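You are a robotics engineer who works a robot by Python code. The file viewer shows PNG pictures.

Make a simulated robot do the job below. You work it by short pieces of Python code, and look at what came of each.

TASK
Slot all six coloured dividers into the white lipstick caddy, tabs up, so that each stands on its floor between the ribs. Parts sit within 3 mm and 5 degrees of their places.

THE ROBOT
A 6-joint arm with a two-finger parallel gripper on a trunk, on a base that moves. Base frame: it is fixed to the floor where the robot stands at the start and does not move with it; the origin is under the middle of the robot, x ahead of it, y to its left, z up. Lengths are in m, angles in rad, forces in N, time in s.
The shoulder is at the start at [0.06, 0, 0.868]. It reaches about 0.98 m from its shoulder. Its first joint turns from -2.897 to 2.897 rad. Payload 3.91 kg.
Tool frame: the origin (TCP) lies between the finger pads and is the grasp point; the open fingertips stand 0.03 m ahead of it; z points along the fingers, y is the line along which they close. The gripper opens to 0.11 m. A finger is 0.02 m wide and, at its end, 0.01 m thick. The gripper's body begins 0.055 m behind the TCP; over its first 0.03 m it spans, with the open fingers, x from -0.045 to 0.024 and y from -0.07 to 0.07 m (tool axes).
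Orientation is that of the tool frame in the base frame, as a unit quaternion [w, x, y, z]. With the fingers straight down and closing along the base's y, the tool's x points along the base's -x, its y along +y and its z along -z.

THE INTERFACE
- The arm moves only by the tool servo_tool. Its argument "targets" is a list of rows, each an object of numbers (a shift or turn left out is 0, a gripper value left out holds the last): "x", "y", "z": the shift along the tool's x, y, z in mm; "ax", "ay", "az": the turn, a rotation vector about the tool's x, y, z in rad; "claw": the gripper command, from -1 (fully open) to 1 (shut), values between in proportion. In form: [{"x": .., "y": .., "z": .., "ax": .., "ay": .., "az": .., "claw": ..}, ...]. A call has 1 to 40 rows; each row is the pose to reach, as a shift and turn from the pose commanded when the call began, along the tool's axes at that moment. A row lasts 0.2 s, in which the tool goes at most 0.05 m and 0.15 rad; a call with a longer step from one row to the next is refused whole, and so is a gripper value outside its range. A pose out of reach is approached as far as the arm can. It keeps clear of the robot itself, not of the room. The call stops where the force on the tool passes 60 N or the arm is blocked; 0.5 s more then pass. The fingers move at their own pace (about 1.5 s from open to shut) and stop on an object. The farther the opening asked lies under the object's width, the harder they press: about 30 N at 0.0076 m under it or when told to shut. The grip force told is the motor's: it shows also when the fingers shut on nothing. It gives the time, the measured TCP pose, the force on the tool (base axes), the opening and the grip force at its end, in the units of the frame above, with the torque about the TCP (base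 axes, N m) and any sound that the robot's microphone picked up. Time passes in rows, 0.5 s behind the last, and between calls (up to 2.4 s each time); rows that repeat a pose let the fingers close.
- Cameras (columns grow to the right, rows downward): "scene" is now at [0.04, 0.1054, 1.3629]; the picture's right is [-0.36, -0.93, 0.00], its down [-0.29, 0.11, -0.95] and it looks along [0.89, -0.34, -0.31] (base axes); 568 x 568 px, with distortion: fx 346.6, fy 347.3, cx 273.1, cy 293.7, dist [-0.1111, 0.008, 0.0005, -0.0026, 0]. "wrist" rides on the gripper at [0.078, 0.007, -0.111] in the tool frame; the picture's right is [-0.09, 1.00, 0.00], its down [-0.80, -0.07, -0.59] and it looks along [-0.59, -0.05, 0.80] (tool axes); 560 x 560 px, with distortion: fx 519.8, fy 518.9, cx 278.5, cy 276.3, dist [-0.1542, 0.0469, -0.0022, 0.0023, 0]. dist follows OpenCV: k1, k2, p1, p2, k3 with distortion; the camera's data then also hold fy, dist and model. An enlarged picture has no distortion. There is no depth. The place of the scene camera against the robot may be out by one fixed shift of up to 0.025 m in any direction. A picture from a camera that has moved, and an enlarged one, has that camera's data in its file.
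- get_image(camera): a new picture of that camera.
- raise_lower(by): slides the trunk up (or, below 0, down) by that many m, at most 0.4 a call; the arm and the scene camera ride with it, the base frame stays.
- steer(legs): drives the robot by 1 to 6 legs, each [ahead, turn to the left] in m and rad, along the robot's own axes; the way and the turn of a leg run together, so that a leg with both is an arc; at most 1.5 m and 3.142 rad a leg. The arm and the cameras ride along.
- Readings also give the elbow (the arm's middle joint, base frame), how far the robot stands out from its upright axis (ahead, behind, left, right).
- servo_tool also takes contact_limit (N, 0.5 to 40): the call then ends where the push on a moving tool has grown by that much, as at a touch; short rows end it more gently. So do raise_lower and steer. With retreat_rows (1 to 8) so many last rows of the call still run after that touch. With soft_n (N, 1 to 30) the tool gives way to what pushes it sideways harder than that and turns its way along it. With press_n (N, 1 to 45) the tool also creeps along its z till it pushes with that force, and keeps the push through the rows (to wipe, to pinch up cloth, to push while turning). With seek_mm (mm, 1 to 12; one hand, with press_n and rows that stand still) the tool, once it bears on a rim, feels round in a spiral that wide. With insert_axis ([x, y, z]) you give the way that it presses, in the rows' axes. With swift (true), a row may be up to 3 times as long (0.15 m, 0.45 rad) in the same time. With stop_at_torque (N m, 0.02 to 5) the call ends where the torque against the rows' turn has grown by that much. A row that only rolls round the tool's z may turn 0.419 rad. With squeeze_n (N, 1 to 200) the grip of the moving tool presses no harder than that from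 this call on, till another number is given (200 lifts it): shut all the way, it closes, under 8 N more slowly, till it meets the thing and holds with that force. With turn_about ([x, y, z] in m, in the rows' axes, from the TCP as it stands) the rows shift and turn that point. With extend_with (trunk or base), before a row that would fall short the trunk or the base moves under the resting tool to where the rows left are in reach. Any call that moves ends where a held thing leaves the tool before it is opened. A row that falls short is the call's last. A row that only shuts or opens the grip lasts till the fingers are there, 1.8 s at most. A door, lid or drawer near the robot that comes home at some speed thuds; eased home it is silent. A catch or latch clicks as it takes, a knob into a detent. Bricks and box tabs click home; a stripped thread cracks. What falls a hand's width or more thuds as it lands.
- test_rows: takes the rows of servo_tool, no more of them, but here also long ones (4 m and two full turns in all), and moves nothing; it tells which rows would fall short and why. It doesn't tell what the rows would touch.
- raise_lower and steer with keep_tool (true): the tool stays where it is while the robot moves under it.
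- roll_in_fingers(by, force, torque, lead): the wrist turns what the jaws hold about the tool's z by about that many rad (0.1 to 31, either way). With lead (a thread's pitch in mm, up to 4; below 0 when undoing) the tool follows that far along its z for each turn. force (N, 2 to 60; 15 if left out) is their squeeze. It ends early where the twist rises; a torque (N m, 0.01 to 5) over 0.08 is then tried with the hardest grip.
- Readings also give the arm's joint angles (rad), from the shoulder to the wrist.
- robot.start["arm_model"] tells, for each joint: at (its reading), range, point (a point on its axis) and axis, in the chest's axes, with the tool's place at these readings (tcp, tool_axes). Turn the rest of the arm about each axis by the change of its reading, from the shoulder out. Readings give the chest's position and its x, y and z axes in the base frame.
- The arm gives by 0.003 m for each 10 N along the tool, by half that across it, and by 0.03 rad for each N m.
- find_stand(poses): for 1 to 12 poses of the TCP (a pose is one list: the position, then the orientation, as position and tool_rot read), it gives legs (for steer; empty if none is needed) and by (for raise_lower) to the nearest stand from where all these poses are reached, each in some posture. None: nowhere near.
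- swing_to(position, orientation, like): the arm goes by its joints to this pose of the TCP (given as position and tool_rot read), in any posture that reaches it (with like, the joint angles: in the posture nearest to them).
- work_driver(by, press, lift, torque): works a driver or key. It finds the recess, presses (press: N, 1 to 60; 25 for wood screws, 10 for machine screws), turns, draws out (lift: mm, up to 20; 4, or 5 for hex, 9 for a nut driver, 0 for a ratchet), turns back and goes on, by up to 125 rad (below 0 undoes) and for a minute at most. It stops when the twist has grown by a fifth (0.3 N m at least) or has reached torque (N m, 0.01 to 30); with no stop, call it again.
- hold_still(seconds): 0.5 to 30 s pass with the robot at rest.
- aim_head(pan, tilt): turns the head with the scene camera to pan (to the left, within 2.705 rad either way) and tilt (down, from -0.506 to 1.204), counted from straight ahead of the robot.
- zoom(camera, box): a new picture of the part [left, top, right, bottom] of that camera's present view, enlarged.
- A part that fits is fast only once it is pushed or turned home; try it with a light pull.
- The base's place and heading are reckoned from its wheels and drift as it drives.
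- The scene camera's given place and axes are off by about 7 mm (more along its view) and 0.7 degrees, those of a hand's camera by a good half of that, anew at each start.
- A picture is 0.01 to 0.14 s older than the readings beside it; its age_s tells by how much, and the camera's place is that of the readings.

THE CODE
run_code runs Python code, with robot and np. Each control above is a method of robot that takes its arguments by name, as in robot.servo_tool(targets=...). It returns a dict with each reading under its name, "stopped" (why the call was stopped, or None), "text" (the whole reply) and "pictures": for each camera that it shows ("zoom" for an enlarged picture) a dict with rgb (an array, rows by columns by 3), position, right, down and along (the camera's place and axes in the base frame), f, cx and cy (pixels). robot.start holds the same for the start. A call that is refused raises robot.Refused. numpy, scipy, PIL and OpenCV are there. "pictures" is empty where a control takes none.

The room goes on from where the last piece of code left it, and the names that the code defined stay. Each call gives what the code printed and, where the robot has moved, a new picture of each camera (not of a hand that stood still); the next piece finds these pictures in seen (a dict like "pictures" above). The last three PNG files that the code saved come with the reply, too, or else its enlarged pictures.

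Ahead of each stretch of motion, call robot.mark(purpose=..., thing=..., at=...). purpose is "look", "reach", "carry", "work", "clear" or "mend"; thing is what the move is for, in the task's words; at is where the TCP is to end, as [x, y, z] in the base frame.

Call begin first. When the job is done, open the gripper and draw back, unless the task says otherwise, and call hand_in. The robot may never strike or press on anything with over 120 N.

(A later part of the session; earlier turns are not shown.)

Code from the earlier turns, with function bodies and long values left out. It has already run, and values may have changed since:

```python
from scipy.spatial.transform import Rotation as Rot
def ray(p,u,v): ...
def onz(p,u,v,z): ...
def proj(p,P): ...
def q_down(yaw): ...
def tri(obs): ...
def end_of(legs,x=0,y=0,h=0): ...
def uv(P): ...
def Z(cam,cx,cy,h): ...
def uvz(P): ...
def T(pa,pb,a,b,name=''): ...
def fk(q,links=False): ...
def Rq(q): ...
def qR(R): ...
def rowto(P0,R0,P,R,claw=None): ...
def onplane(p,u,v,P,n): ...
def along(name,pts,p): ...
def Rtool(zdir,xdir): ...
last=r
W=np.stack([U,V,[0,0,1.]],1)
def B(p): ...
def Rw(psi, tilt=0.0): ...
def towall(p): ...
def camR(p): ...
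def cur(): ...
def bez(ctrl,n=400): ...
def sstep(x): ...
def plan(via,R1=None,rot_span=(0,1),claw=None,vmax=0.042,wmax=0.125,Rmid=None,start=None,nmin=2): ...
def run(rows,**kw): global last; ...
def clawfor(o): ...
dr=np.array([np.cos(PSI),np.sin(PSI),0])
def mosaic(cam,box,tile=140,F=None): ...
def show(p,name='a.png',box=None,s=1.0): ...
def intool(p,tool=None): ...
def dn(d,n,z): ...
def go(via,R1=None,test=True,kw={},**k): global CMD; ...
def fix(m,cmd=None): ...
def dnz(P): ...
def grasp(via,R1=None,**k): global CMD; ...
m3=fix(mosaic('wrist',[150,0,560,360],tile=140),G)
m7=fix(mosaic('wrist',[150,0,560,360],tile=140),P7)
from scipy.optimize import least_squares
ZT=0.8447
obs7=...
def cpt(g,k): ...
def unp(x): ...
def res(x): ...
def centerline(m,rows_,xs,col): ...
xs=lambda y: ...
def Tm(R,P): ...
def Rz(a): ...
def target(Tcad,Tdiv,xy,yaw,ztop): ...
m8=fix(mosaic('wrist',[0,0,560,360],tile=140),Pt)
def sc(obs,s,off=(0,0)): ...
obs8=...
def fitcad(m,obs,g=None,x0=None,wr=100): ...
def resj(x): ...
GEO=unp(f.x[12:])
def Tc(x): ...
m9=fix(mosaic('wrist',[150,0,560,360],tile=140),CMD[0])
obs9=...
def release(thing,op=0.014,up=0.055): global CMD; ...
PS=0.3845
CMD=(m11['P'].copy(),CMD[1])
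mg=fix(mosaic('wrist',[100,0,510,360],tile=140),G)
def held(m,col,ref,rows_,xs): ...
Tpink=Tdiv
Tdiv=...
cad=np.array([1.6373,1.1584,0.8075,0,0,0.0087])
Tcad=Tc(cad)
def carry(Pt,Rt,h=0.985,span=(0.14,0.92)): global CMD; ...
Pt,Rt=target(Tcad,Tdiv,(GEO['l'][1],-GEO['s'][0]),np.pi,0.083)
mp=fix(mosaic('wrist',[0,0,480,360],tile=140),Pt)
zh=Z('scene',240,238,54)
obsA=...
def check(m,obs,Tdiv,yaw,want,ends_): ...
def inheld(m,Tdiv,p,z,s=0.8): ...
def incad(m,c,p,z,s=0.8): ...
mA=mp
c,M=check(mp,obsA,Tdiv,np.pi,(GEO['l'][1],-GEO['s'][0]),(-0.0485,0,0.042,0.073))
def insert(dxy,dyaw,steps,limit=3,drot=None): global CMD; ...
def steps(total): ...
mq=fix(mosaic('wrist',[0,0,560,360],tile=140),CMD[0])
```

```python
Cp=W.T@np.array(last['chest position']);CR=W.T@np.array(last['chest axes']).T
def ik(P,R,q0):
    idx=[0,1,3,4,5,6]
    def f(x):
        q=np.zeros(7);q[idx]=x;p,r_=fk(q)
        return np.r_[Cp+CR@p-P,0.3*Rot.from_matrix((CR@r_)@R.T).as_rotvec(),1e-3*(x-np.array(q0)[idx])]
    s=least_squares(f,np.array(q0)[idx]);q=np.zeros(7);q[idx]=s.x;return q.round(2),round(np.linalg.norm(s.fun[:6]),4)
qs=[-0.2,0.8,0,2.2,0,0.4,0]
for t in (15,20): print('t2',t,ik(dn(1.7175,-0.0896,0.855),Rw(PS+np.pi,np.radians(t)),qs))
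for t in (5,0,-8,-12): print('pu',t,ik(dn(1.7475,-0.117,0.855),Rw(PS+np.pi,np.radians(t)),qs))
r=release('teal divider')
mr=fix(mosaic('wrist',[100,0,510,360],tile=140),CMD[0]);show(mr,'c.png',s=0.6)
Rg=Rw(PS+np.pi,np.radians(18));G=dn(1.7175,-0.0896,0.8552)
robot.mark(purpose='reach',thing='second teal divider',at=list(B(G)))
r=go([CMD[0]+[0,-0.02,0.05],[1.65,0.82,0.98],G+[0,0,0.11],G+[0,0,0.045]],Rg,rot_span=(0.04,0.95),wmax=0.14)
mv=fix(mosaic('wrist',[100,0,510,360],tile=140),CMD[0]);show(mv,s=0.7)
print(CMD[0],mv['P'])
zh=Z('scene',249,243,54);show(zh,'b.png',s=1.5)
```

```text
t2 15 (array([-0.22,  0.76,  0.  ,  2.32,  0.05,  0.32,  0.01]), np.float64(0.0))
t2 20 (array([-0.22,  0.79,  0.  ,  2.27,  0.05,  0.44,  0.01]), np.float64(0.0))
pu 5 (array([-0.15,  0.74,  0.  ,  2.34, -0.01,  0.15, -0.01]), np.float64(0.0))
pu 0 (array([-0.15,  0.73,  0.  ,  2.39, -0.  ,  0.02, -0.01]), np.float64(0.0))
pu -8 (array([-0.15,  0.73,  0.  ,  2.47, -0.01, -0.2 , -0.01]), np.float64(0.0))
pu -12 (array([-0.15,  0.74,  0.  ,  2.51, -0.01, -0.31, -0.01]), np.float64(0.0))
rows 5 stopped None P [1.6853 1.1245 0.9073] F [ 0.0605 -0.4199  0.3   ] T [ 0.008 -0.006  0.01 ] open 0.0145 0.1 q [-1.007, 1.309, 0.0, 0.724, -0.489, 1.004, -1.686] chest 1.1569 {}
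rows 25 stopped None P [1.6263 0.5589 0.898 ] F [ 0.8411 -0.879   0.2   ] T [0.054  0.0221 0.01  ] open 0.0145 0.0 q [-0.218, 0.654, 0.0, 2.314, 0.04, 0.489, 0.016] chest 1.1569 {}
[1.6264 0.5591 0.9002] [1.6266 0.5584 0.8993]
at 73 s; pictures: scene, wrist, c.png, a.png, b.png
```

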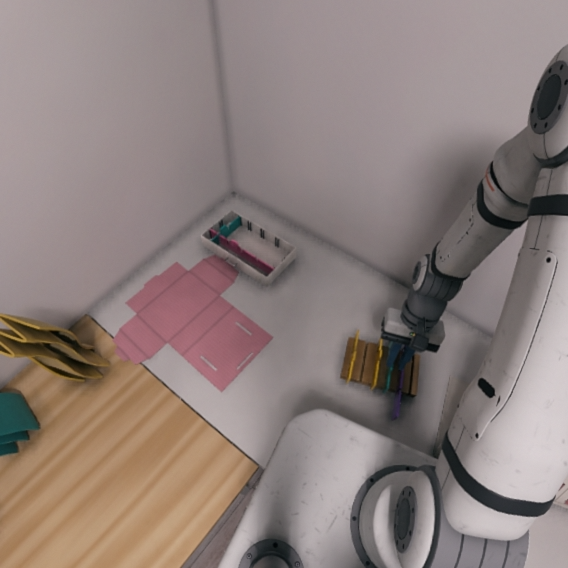

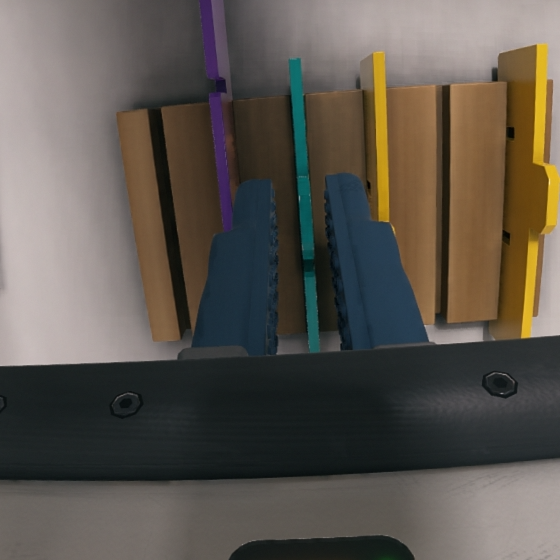

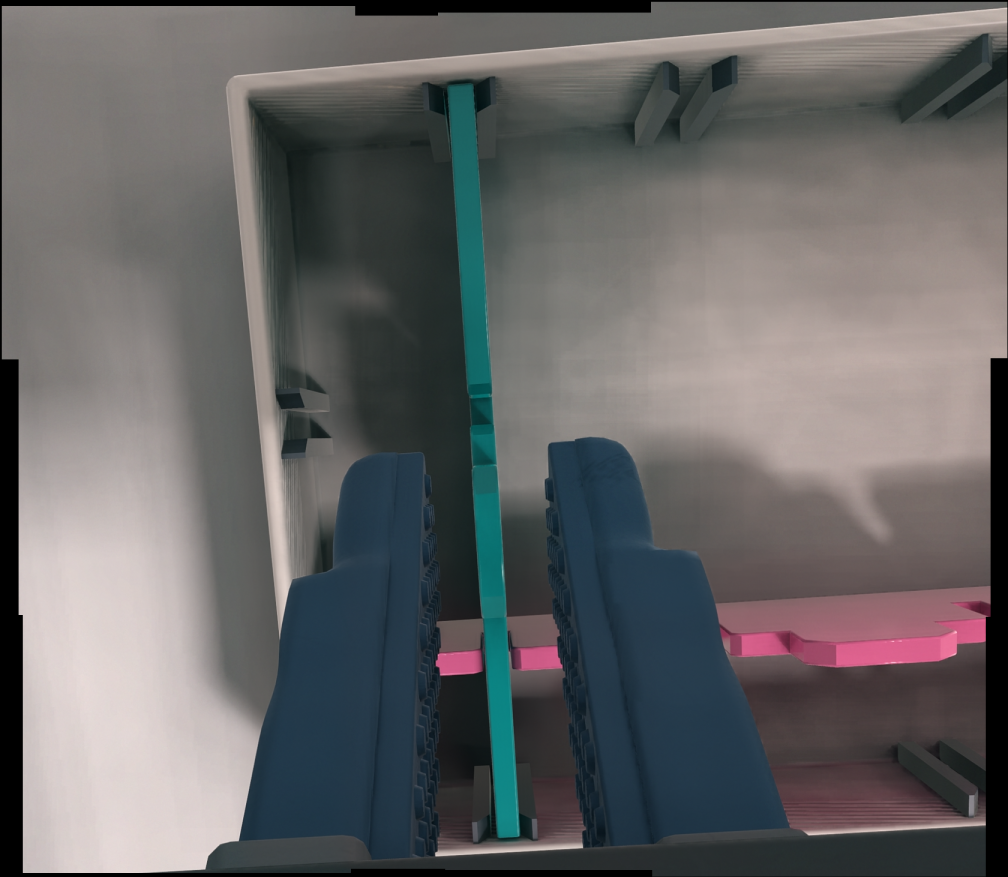

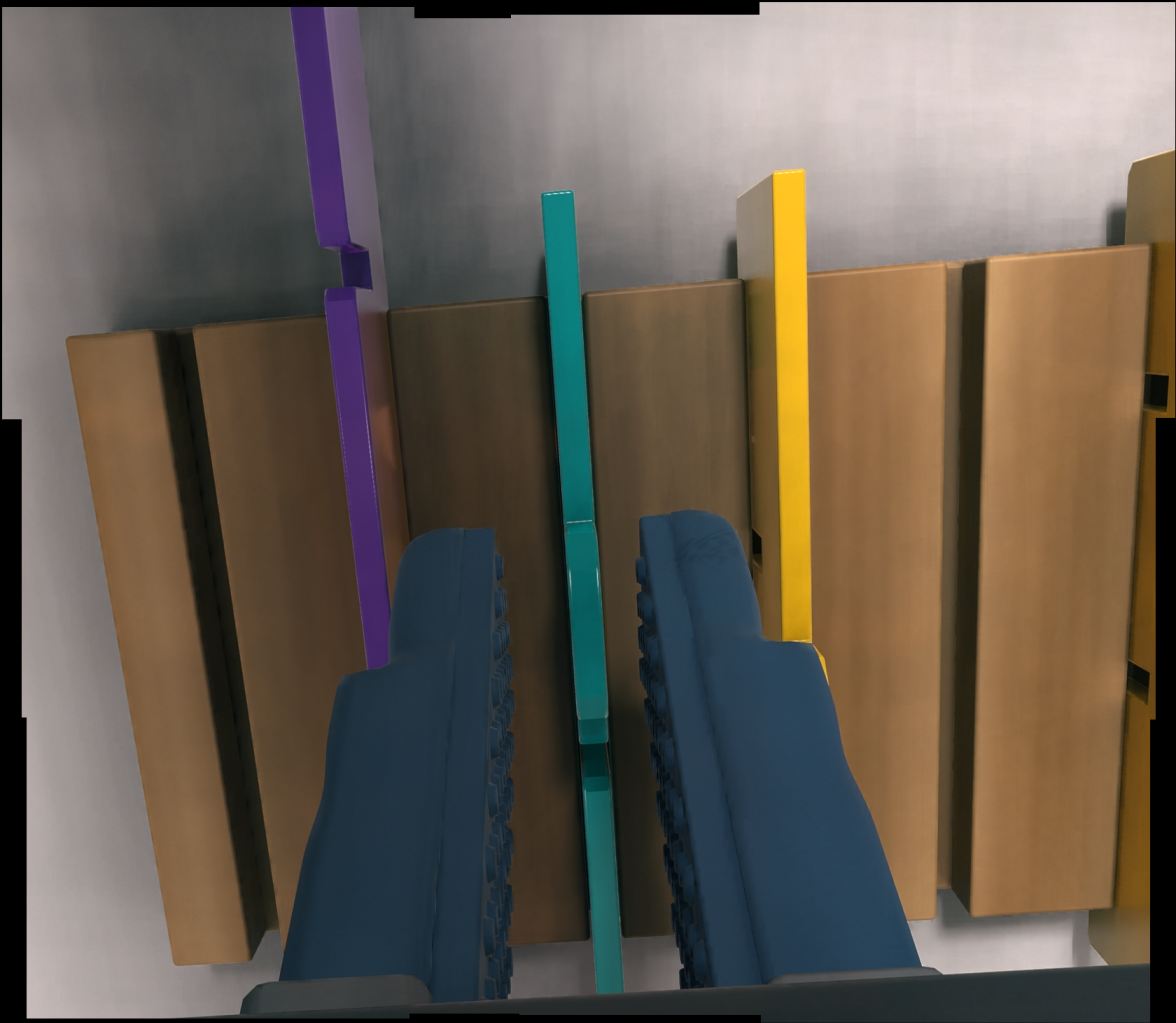

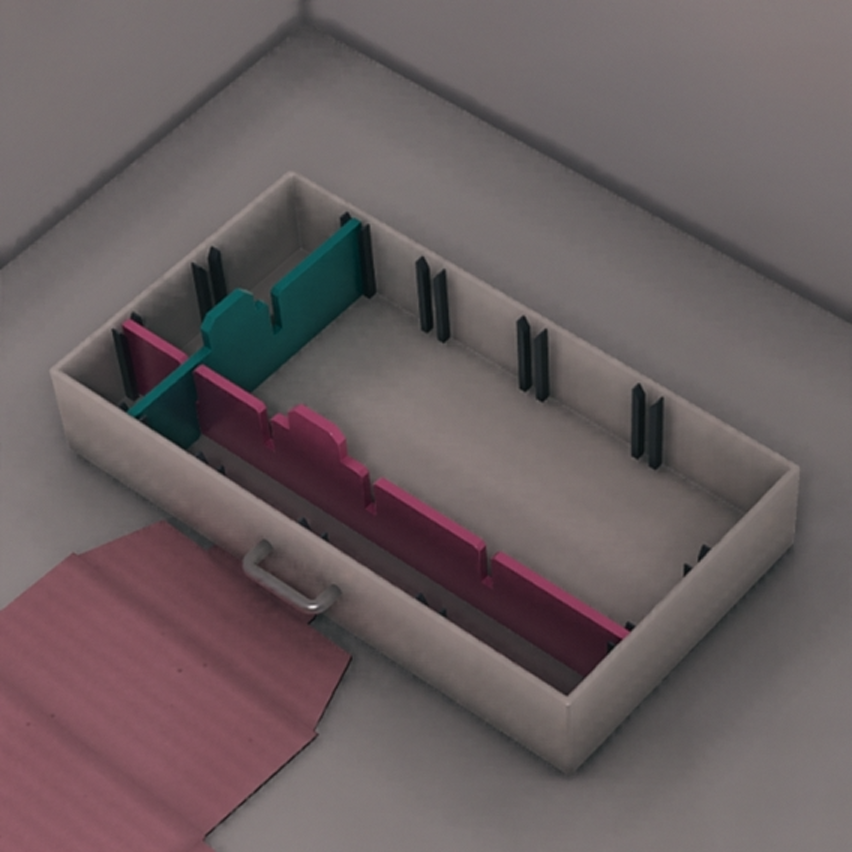

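```python
X=np.array([dnz(onz(mv,p[0]/.7,p[1]/.7,ZT)) for p in [(558,191),(609,990)]]);print(X,Rot.from_matrix(mv['R']@Rg.T).as_rotvec())
CMD=(mv['P'].copy(),(Rot.from_matrix([mv['R'],Rg]).mean()).as_matrix())
G=dn(1.7175,X[:,1].mean(),0.8552)
r=grasp([G+[0,0,0.025],G],Rg,vmax=0.02)
mg=fix(mosaic('wrist',[100,0,510,360],tile=140),G);show(mg)
print(G,mg['P'],Rot.from_matrix(mg['R']@Rg.T).as_rotvec())
```

```text
[[ 1.6622 -0.0883  0.8447]
 [ 1.7707 -0.0887  0.8447]] [ 0.0007  0.0037 -0.0005]
rows 7 stopped None P [1.6264 0.5595 0.855 ] F [ 0.5214 -1.1394 -0.2   ] T [-0.0061  0.042   0.02  ] open 0.0034 30.0 q [-0.222, 0.777, 0.0, 2.286, 0.051, 0.394, 0.009] chest 1.1569 {'mean force': [-0.26, -0.27, -0.16]}
[1.626  0.5601 0.8552] [1.6262 0.5596 0.8551] [-0.0022  0.0015  0.0026]
at 75 s; pictures: scene, wrist, a.png
```

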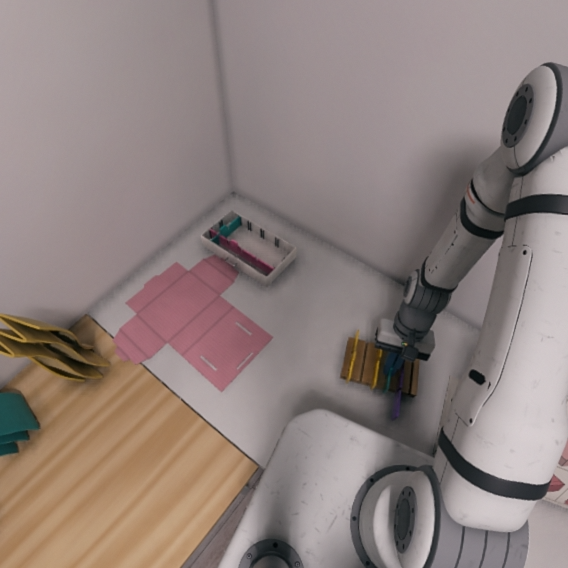

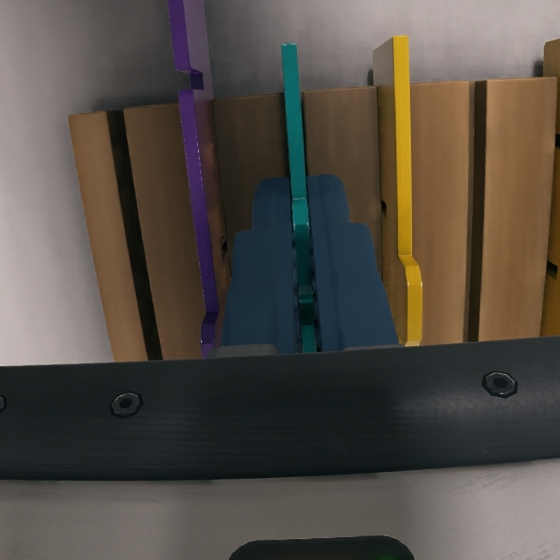

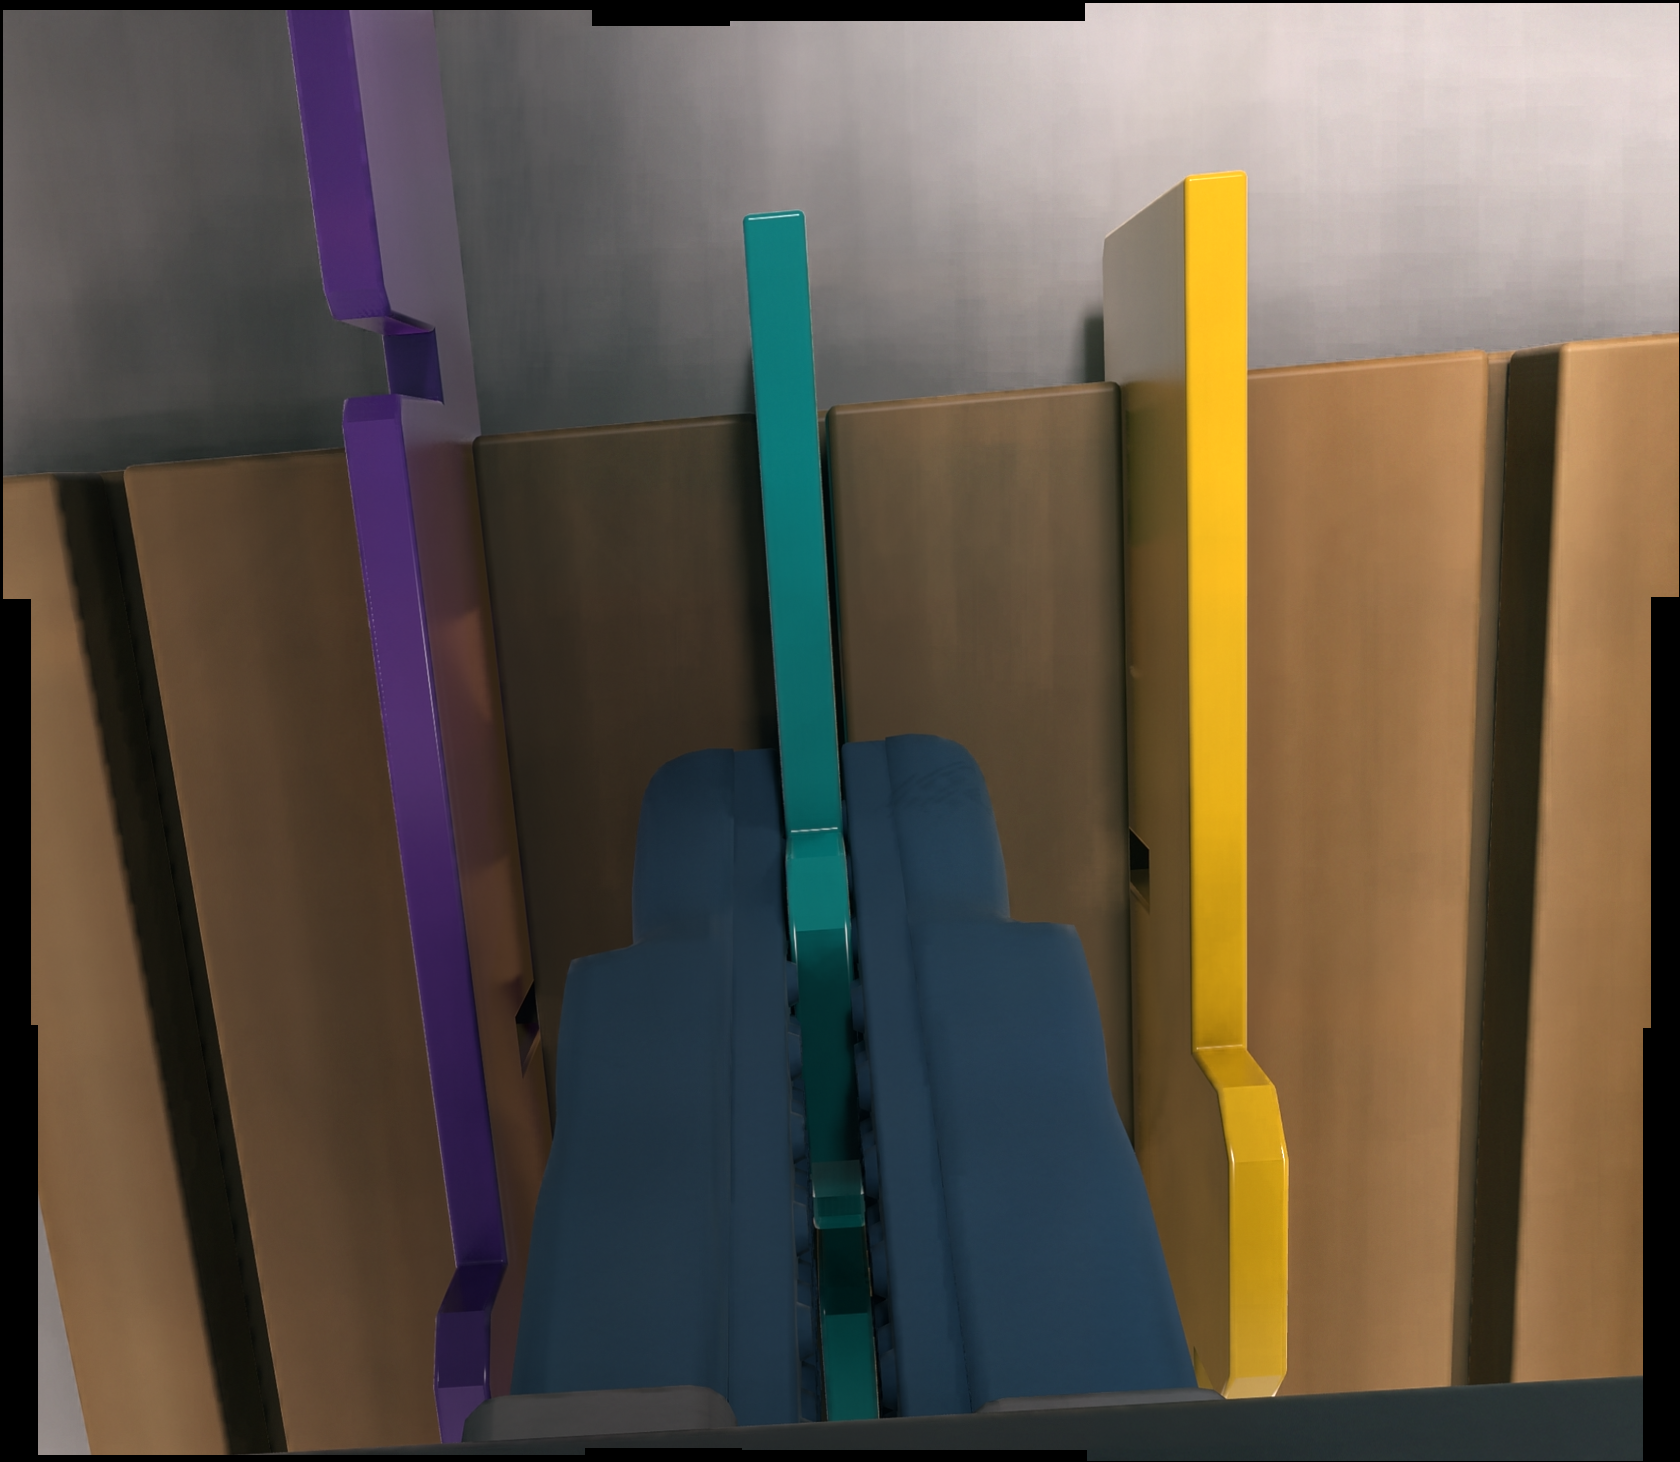

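```python
obsR=sc([(('B',0,1,'tw'),(422,83)),(('B',0,-1,'tw'),(495,77)),(('B',0,-1,'bo'),(495,157)),(('B',0,1,'bo'),(433,162)),(('B',1,1,'tw'),(663,62)),(('B',1,-1,'tw'),(737,56)),(('B',1,1,'bo'),(635,146)),(('B',1,-1,'bi'),(681,142)),(('B',2,1,'tw'),(980,34)),(('B',2,1,'bo'),(901,123)),(('L',1,1,'tw'),(276,389)),(('L',1,-1,'tw'),(282,459)),(('L',1,1,'bi'),(329,411)),(('L',1,-1,'bo'),(333,453)),(('F',0,1,'tw'),(473,842)),(('F',0,-1,'tw'),(538,839)),(('F',2,1,'tw'),(969,816))],0.6)
c=fitcad(mr,obsR,x0=cad)
print('teal ends',[incad(mr,c,p,0.0345,0.6) for p in [(460,84),(508,838),(480,393),(483,426)]])
cad=np.array([c[0],c[1],0.8075,0,0,c[5]]);Tcad=Tc(cad)
Tdiv=held(mg,'te',[(774,212,0)],[250,350,500,650,780,1350,1400],lambda y:774+(y-212)*(852-774)/(1400-212))
Pt,Rt=target(Tcad,Tdiv,(0.0006,-GEO['s'][2]-0.0003),0,0.084)
print(Pt,Rot.from_matrix(Rt@Rw(np.pi+cad[5],np.radians(18)).T).as_rotvec())
robot.mark(purpose='carry',thing='second teal divider',at=list(B(Pt-[0,0,0.049])))
r=carry(Pt,Rt,h=0.975)
mp=fix(mosaic('wrist',[0,0,560,360],tile=140),Pt);show(mp,s=0.8)
```

```text
cad [ 1.639   1.1583  0.8068 -0.0032  0.0045  0.0064] rms 1.33 max 5.0
teal ends [array([ 0.123 , -0.0328,  0.0345]), array([-0.0003, -0.0331,  0.0345]), array([ 0.076 , -0.033 ,  0.0345]), array([ 0.0707, -0.0331,  0.0345])]
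widths [60. 59. 58. 56. 55. 50. 49.] res [ 0.    0.   -0.01 -0.    0.01  0.   -0.  ] slope -0.0014386057435986008 d 1.662244270521441
[[-0.9504 -0.0046  0.3111  0.0493]
 [-0.0053  1.     -0.0015  0.0002]
 [-0.3111 -0.003  -0.9504  0.0271]]
[1.6956 1.0411 0.9019] [-0.0015  0.0022  0.0053]
rows 23 stopped None P [1.696  1.0418 0.9018] F [-0.2989 -0.9004 -0.5   ] T [0.014 0.002 0.02 ] open 0.0034 30.2 q [-0.764, 1.302, 0.0, 0.726, 0.267, 1.306, 0.878] chest 1.1569 {}
at 80 s; pictures: scene, wrist, a.png
```

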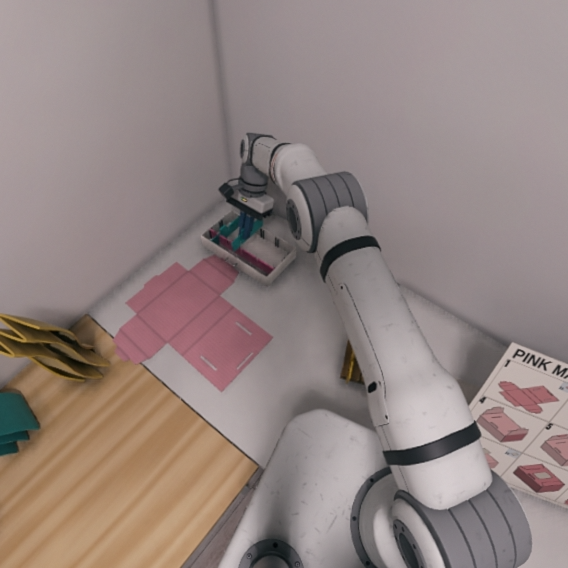

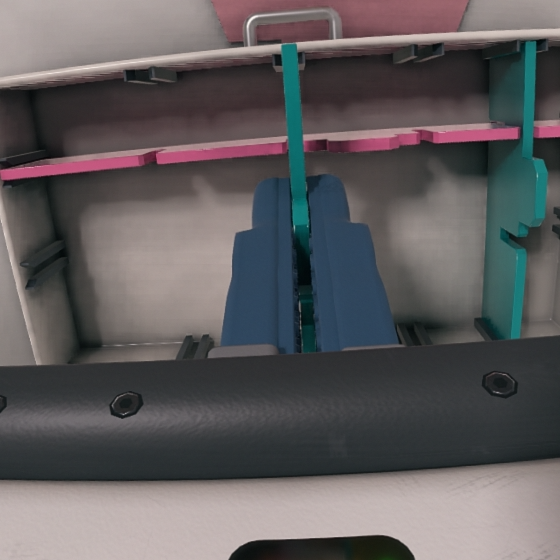

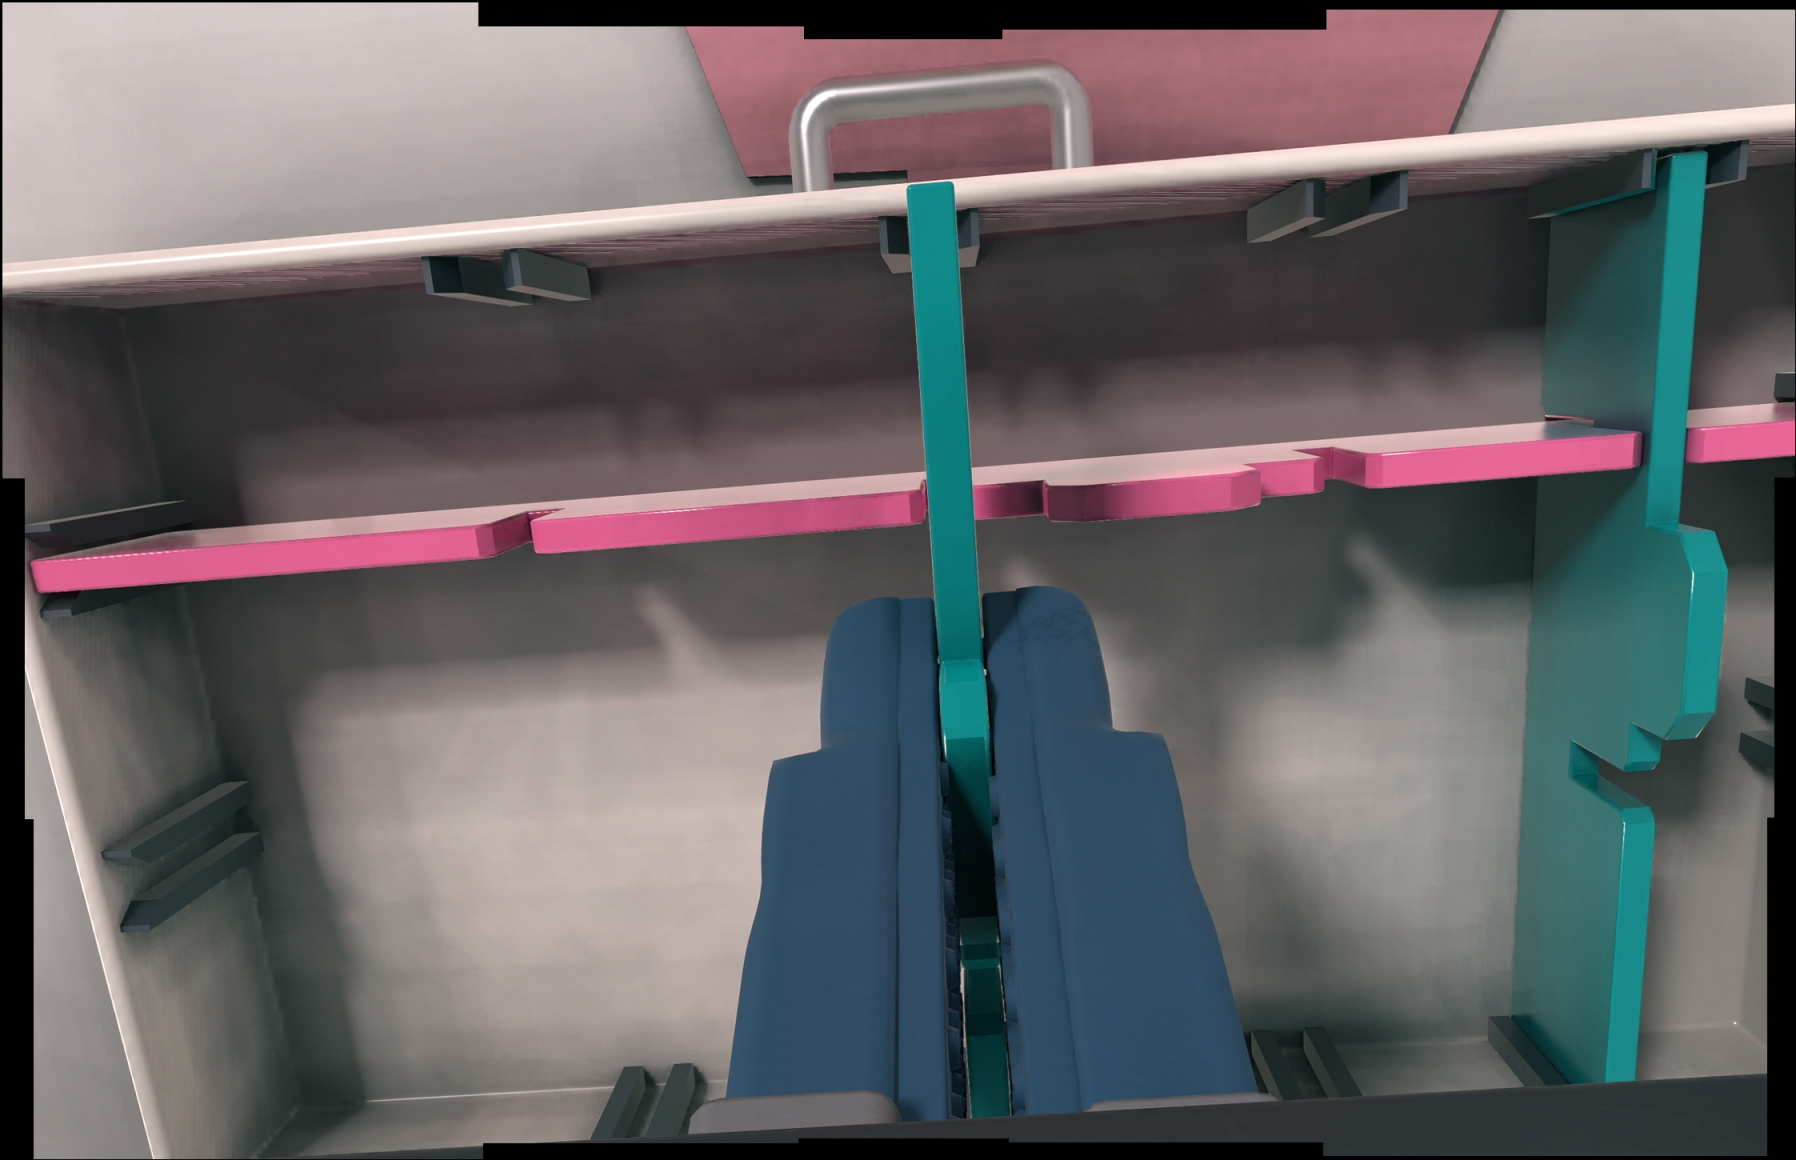

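```python
obsB=sc([(('F',3,-1,'tw'),(423,257)),(('F',3,-1,'ti'),(428,294)),(('F',3,1,'tw'),(520,249)),(('F',3,1,'ti'),(525,286)),(('F',3,1,'bo'),(591,299)),(('F',3,-1,'bi'),(532,304)),(('F',2,-1,'tw'),(879,217)),(('F',2,-1,'ti'),(881,254)),(('F',2,1,'tw'),(977,209)),(('F',2,1,'ti'),(979,246)),(('F',2,-1,'bo'),(891,274)),(('F',2,1,'bo'),(974,267)),
(('F',1,-1,'tw'),(1305,180)),(('F',1,1,'tw'),(1409,170)),(('F',1,1,'ti'),(1407,209)),(('F',1,-1,'bo'),(1247,243)),(('F',1,1,'bi'),(1310,237)),(('F',0,1,'tw'),(1749,141)),(('F',0,1,'ti'),(1745,180)),(('F',0,-1,'bo'),(1529,219)),
(('B',3,-1,'bo'),(624,1067)),(('B',3,-1,'bi'),(643,1066)),(('B',3,1,'bi'),(674,1064)),(('B',3,1,'bo'),(692,1063)),(('B',1,-1,'bo'),(1253,1031)),(('B',1,-1,'bi'),(1272,1030)),(('B',1,1,'bi'),(1304,1028)),(('B',1,1,'bo'),(1323,1027)),(('B',0,-1,'bo'),(1489,1017)),
(('L',1,-1,'bo'),(1746,678)),(('L',1,1,'bi'),(1740,733)),(('L',0,-1,'bo'),(1776,375)),
(('R',1,-1,'tw'),(102,853)),(('R',1,1,'tw'),(122,931)),(('R',1,-1,'bo'),(247,781)),(('R',1,1,'bi'),(259,831)),(('R',0,1,'tw'),(41,616)),(('R',0,-1,'bo'),(186,501))],0.8)
mB=mp
sets=[(m7,obs7),(m8,obs8),(m9,obs9),(mA,obsA),(mr,obsR),(mB,obsB)]
def resj(x):
    g=unp(x[-10:]);g['L']=x[-11];o=[]
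    for i,(m,ob) in enumerate(sets):
        y=x[6*i:6*i+6];X=np.array([cpt(g,k) for k,_ in ob])@Rot.from_rotvec(y[3:6]).as_matrix().T+y[:3]
        o.append((proj(m,X)-np.array([p for _,p in ob])).ravel())
    return np.concatenate(o)
f=least_squares(resj,np.r_[np.tile(cad,len(sets)),0.232,0.124,0.033,0.07,0.117,0.032,0.073,0.0055,0.003,0.003,0.034],x_scale=0.01,loss='soft_l1',f_scale=1.5)
GEO=unp(f.x[-10:]);GEO['L']=f.x[-11];print(f.x[:-11].reshape(-1,6),{k:np.round(v,4) for k,v in GEO.items()},np.std(f.fun))
c,M=check(mp,obsB,Tdiv,0,(0.0003,-GEO['s'][2]),(0,0.031,0.122))
print(inheld(mp,Tdiv,(930,183),0),inheld(mp,Tdiv,(960,660),0),inheld(mg,Tdiv,(815,830),0,1),inheld(mp,Tdiv,(986,1036),0),inheld(mg,Tdiv,(846,1314),0,1))
print('pink',[incad(mp,c,p,0.0345) for p in [(909,492),(911,523),(1312,459),(1381,455),(477,527),(539,521)]])
print('teal1',[incad(mp,c,p,0.0345) for p in [(1690,153),(1623,1078)]])
```

```text
[[ 1.6367  1.1583  0.8104 -0.0001  0.0054  0.0095]
 [ 1.6372  1.1584  0.8086  0.0006  0.0034  0.0095]
 [ 1.6371  1.1584  0.8086  0.002  -0.0001  0.0088]
 [ 1.6374  1.1589  0.8085 -0.0021  0.0036  0.0106]
 [ 1.639   1.1584  0.8077 -0.0001  0.0032  0.0063]
 [ 1.6373  1.1575  0.8078  0.0012  0.0031  0.0065]] {'W': np.float64(0.1231), 's': array([0.0327, 0.0695, 0.1173, 0.17  ]), 'l': array([0.0316, 0.0734]), 'gap': np.float64(0.0052), 'rw': np.float64(0.003), 'rd': np.float64(0.0038), 'h': np.float64(0.0358), 'L': np.float64(0.2307)} 1.1977227342237557
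cad [1.6373 1.1575 0.8078 0.0012 0.003  0.0065] rms 0.97 max 2.7
ref [ 0.002  -0.1167  0.0841] want [ 0.0003 -0.1173] rot err [-0.0035 -0.0032  0.0011]
  bottom 0 [ 0.0021 -0.1168  0.0501]
  bottom 0.031 [ 0.0331 -0.1168  0.0502]
  bottom 0.122 [ 0.1241 -0.1167  0.0505]
[0.0001 0.0001 0.    ] [ 0.0402 -0.      0.    ] [0.0402 0.0001 0.    ] [0.0778 0.0001 0.    ] [0.0776 0.     0.    ]
pink [array([ 0.0303, -0.1218,  0.0345]), array([ 0.034 , -0.1218,  0.0345]), array([ 0.0301, -0.0739,  0.0345]), array([ 0.0303, -0.0659,  0.0345]), array([ 0.0305, -0.1747,  0.0345]), array([ 0.0303, -0.167 ,  0.0345])]
teal1 [array([ 0.0005, -0.0327,  0.0345]), array([ 0.1136, -0.032 ,  0.0345])]
at 80 s; pictures: none, as the robot has not moved
```

```python
r=insert((-0.0014,-0.0008),-0.001,steps(49),drot=[0.002,0.001,0])
mq=fix(mosaic('wrist',[0,0,560,360],tile=140),CMD[0]);show(mq,s=0.6)
zh=Z('scene',249,243,54);show(zh,'b.png',s=1.5)
```

```text
rows 20 stopped stopped in row 20: the force on the tool changed by as much as was asked; the commanded pose now lies on the row's line, as far along as the tool got P [1.6944 1.0408 0.853 ] F [ 0.5202 -0.1394  1.7   ] T [-0.0101  0.07    0.01  ] open 0.0034 30.2 q [-0.764, 1.391, 0.0, 0.679, 0.272, 1.267, 0.866] chest 1.1569 {}
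[1.6942 1.0403 0.853 ]
at 85 s; pictures: scene, wrist, a.png, b.png
```

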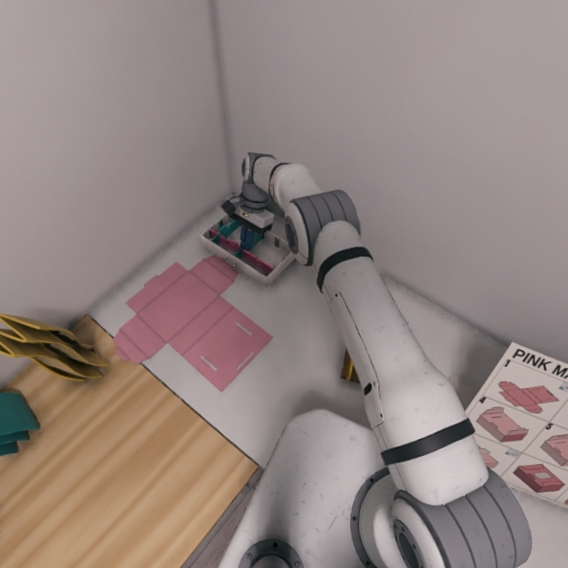

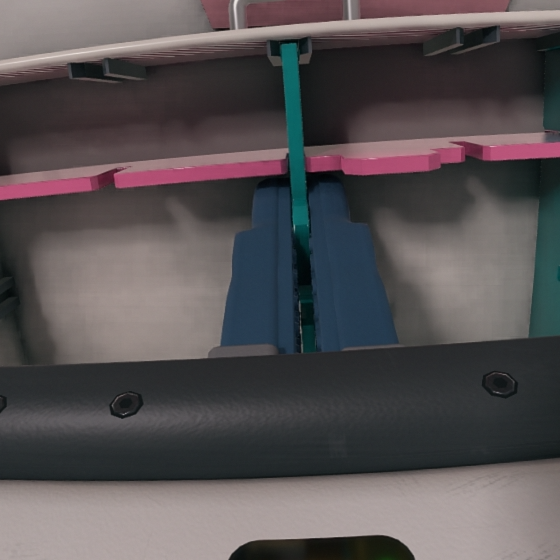

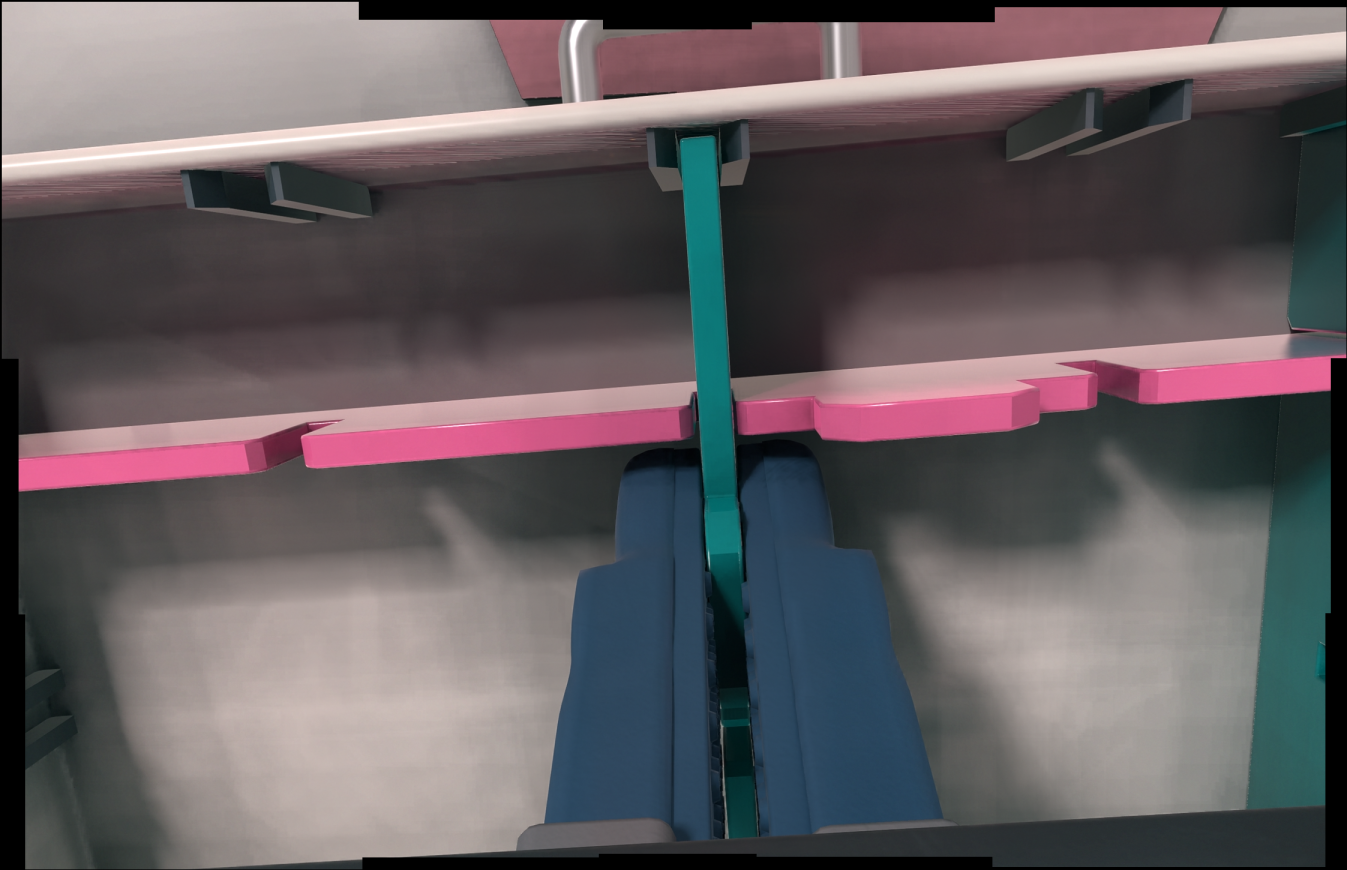

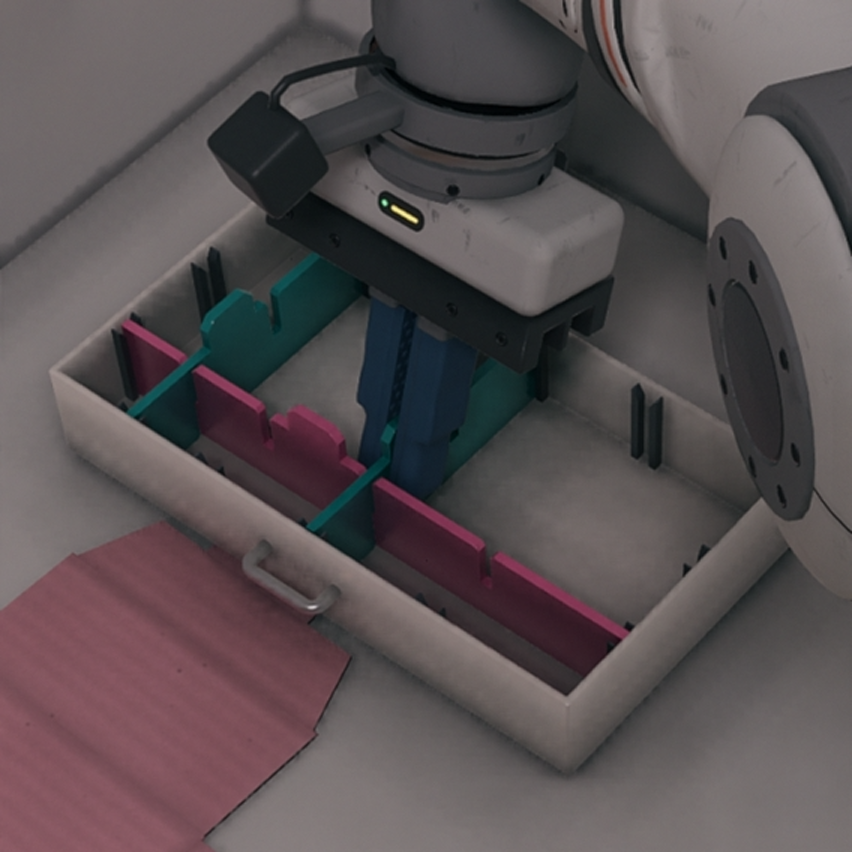

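```python
print('purple',[dnz(onz(mg,p[0],p[1],ZT+p[2])) for p in [(358,318,-0.002),(372,396,-0.002),(480,1264,0)]],[dnz(onz(m3,p[0]/.7,p[1]/.7,ZT+p[2])) for p in [(661,287,-0.002),(663,336,-0.002),(678,883,0)]])
r=release('second teal divider')
mr2=fix(mosaic('wrist',[0,0,560,360],tile=140),CMD[0]);show(mr2,'c.png',s=0.8)
Rg=Rw(PS+np.pi,np.radians(5.5));G=dn(1.7465,-0.1168,0.8545)
robot.mark(purpose='reach',thing='purple divider',at=list(B(G)))
r=go([CMD[0]+[0,-0.02,0.04],[1.68,0.80,0.97],G+[0,0,0.11],G+[0,0,0.045]],Rg,rot_span=(0.0,0.9))
mv=fix(mosaic('wrist',[100,0,510,360],tile=140),CMD[0]);show(mv,s=0.7)
print(CMD[0],mv['P'],Rot.from_matrix(mv['R']@Rg.T).as_rotvec())
zh=Z('scene',249,243,54);show(zh,'b.png',s=1.5)
```

```text
purple [array([ 1.6662, -0.1171,  0.8427]), array([ 1.6711, -0.1169,  0.8427]), array([ 1.7338, -0.1168,  0.8447])] [array([ 1.6663, -0.1173,  0.8427]), array([ 1.6713, -0.1172,  0.8427]), array([ 1.7337, -0.117 ,  0.8447])]
rows 5 stopped None P [1.6936 1.0406 0.9085] F [-0.22    0.0397  0.1   ] T [-0.002  0.014 -0.03 ] open 0.0145 0.1 q [-0.764, 1.288, 0.0, 0.74, 0.269, 1.307, 0.878] chest 1.1569 {}
rows 15 stopped None P [1.6641 0.5457 0.8985] F [-0.0006  0.5     0.9   ] T [ 0.004 -0.028  0.02 ] open 0.0145 0.0 q [-0.15, 0.618, 0.0, 2.365, -0.007, 0.251, -0.009] chest 1.1569 {}
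[1.6635 0.5447 0.8995] [1.6642 0.545  0.8991] [ 0.0004 -0.0036 -0.0002]
at 90 s; pictures: scene, wrist, c.png, a.png, b.png
```

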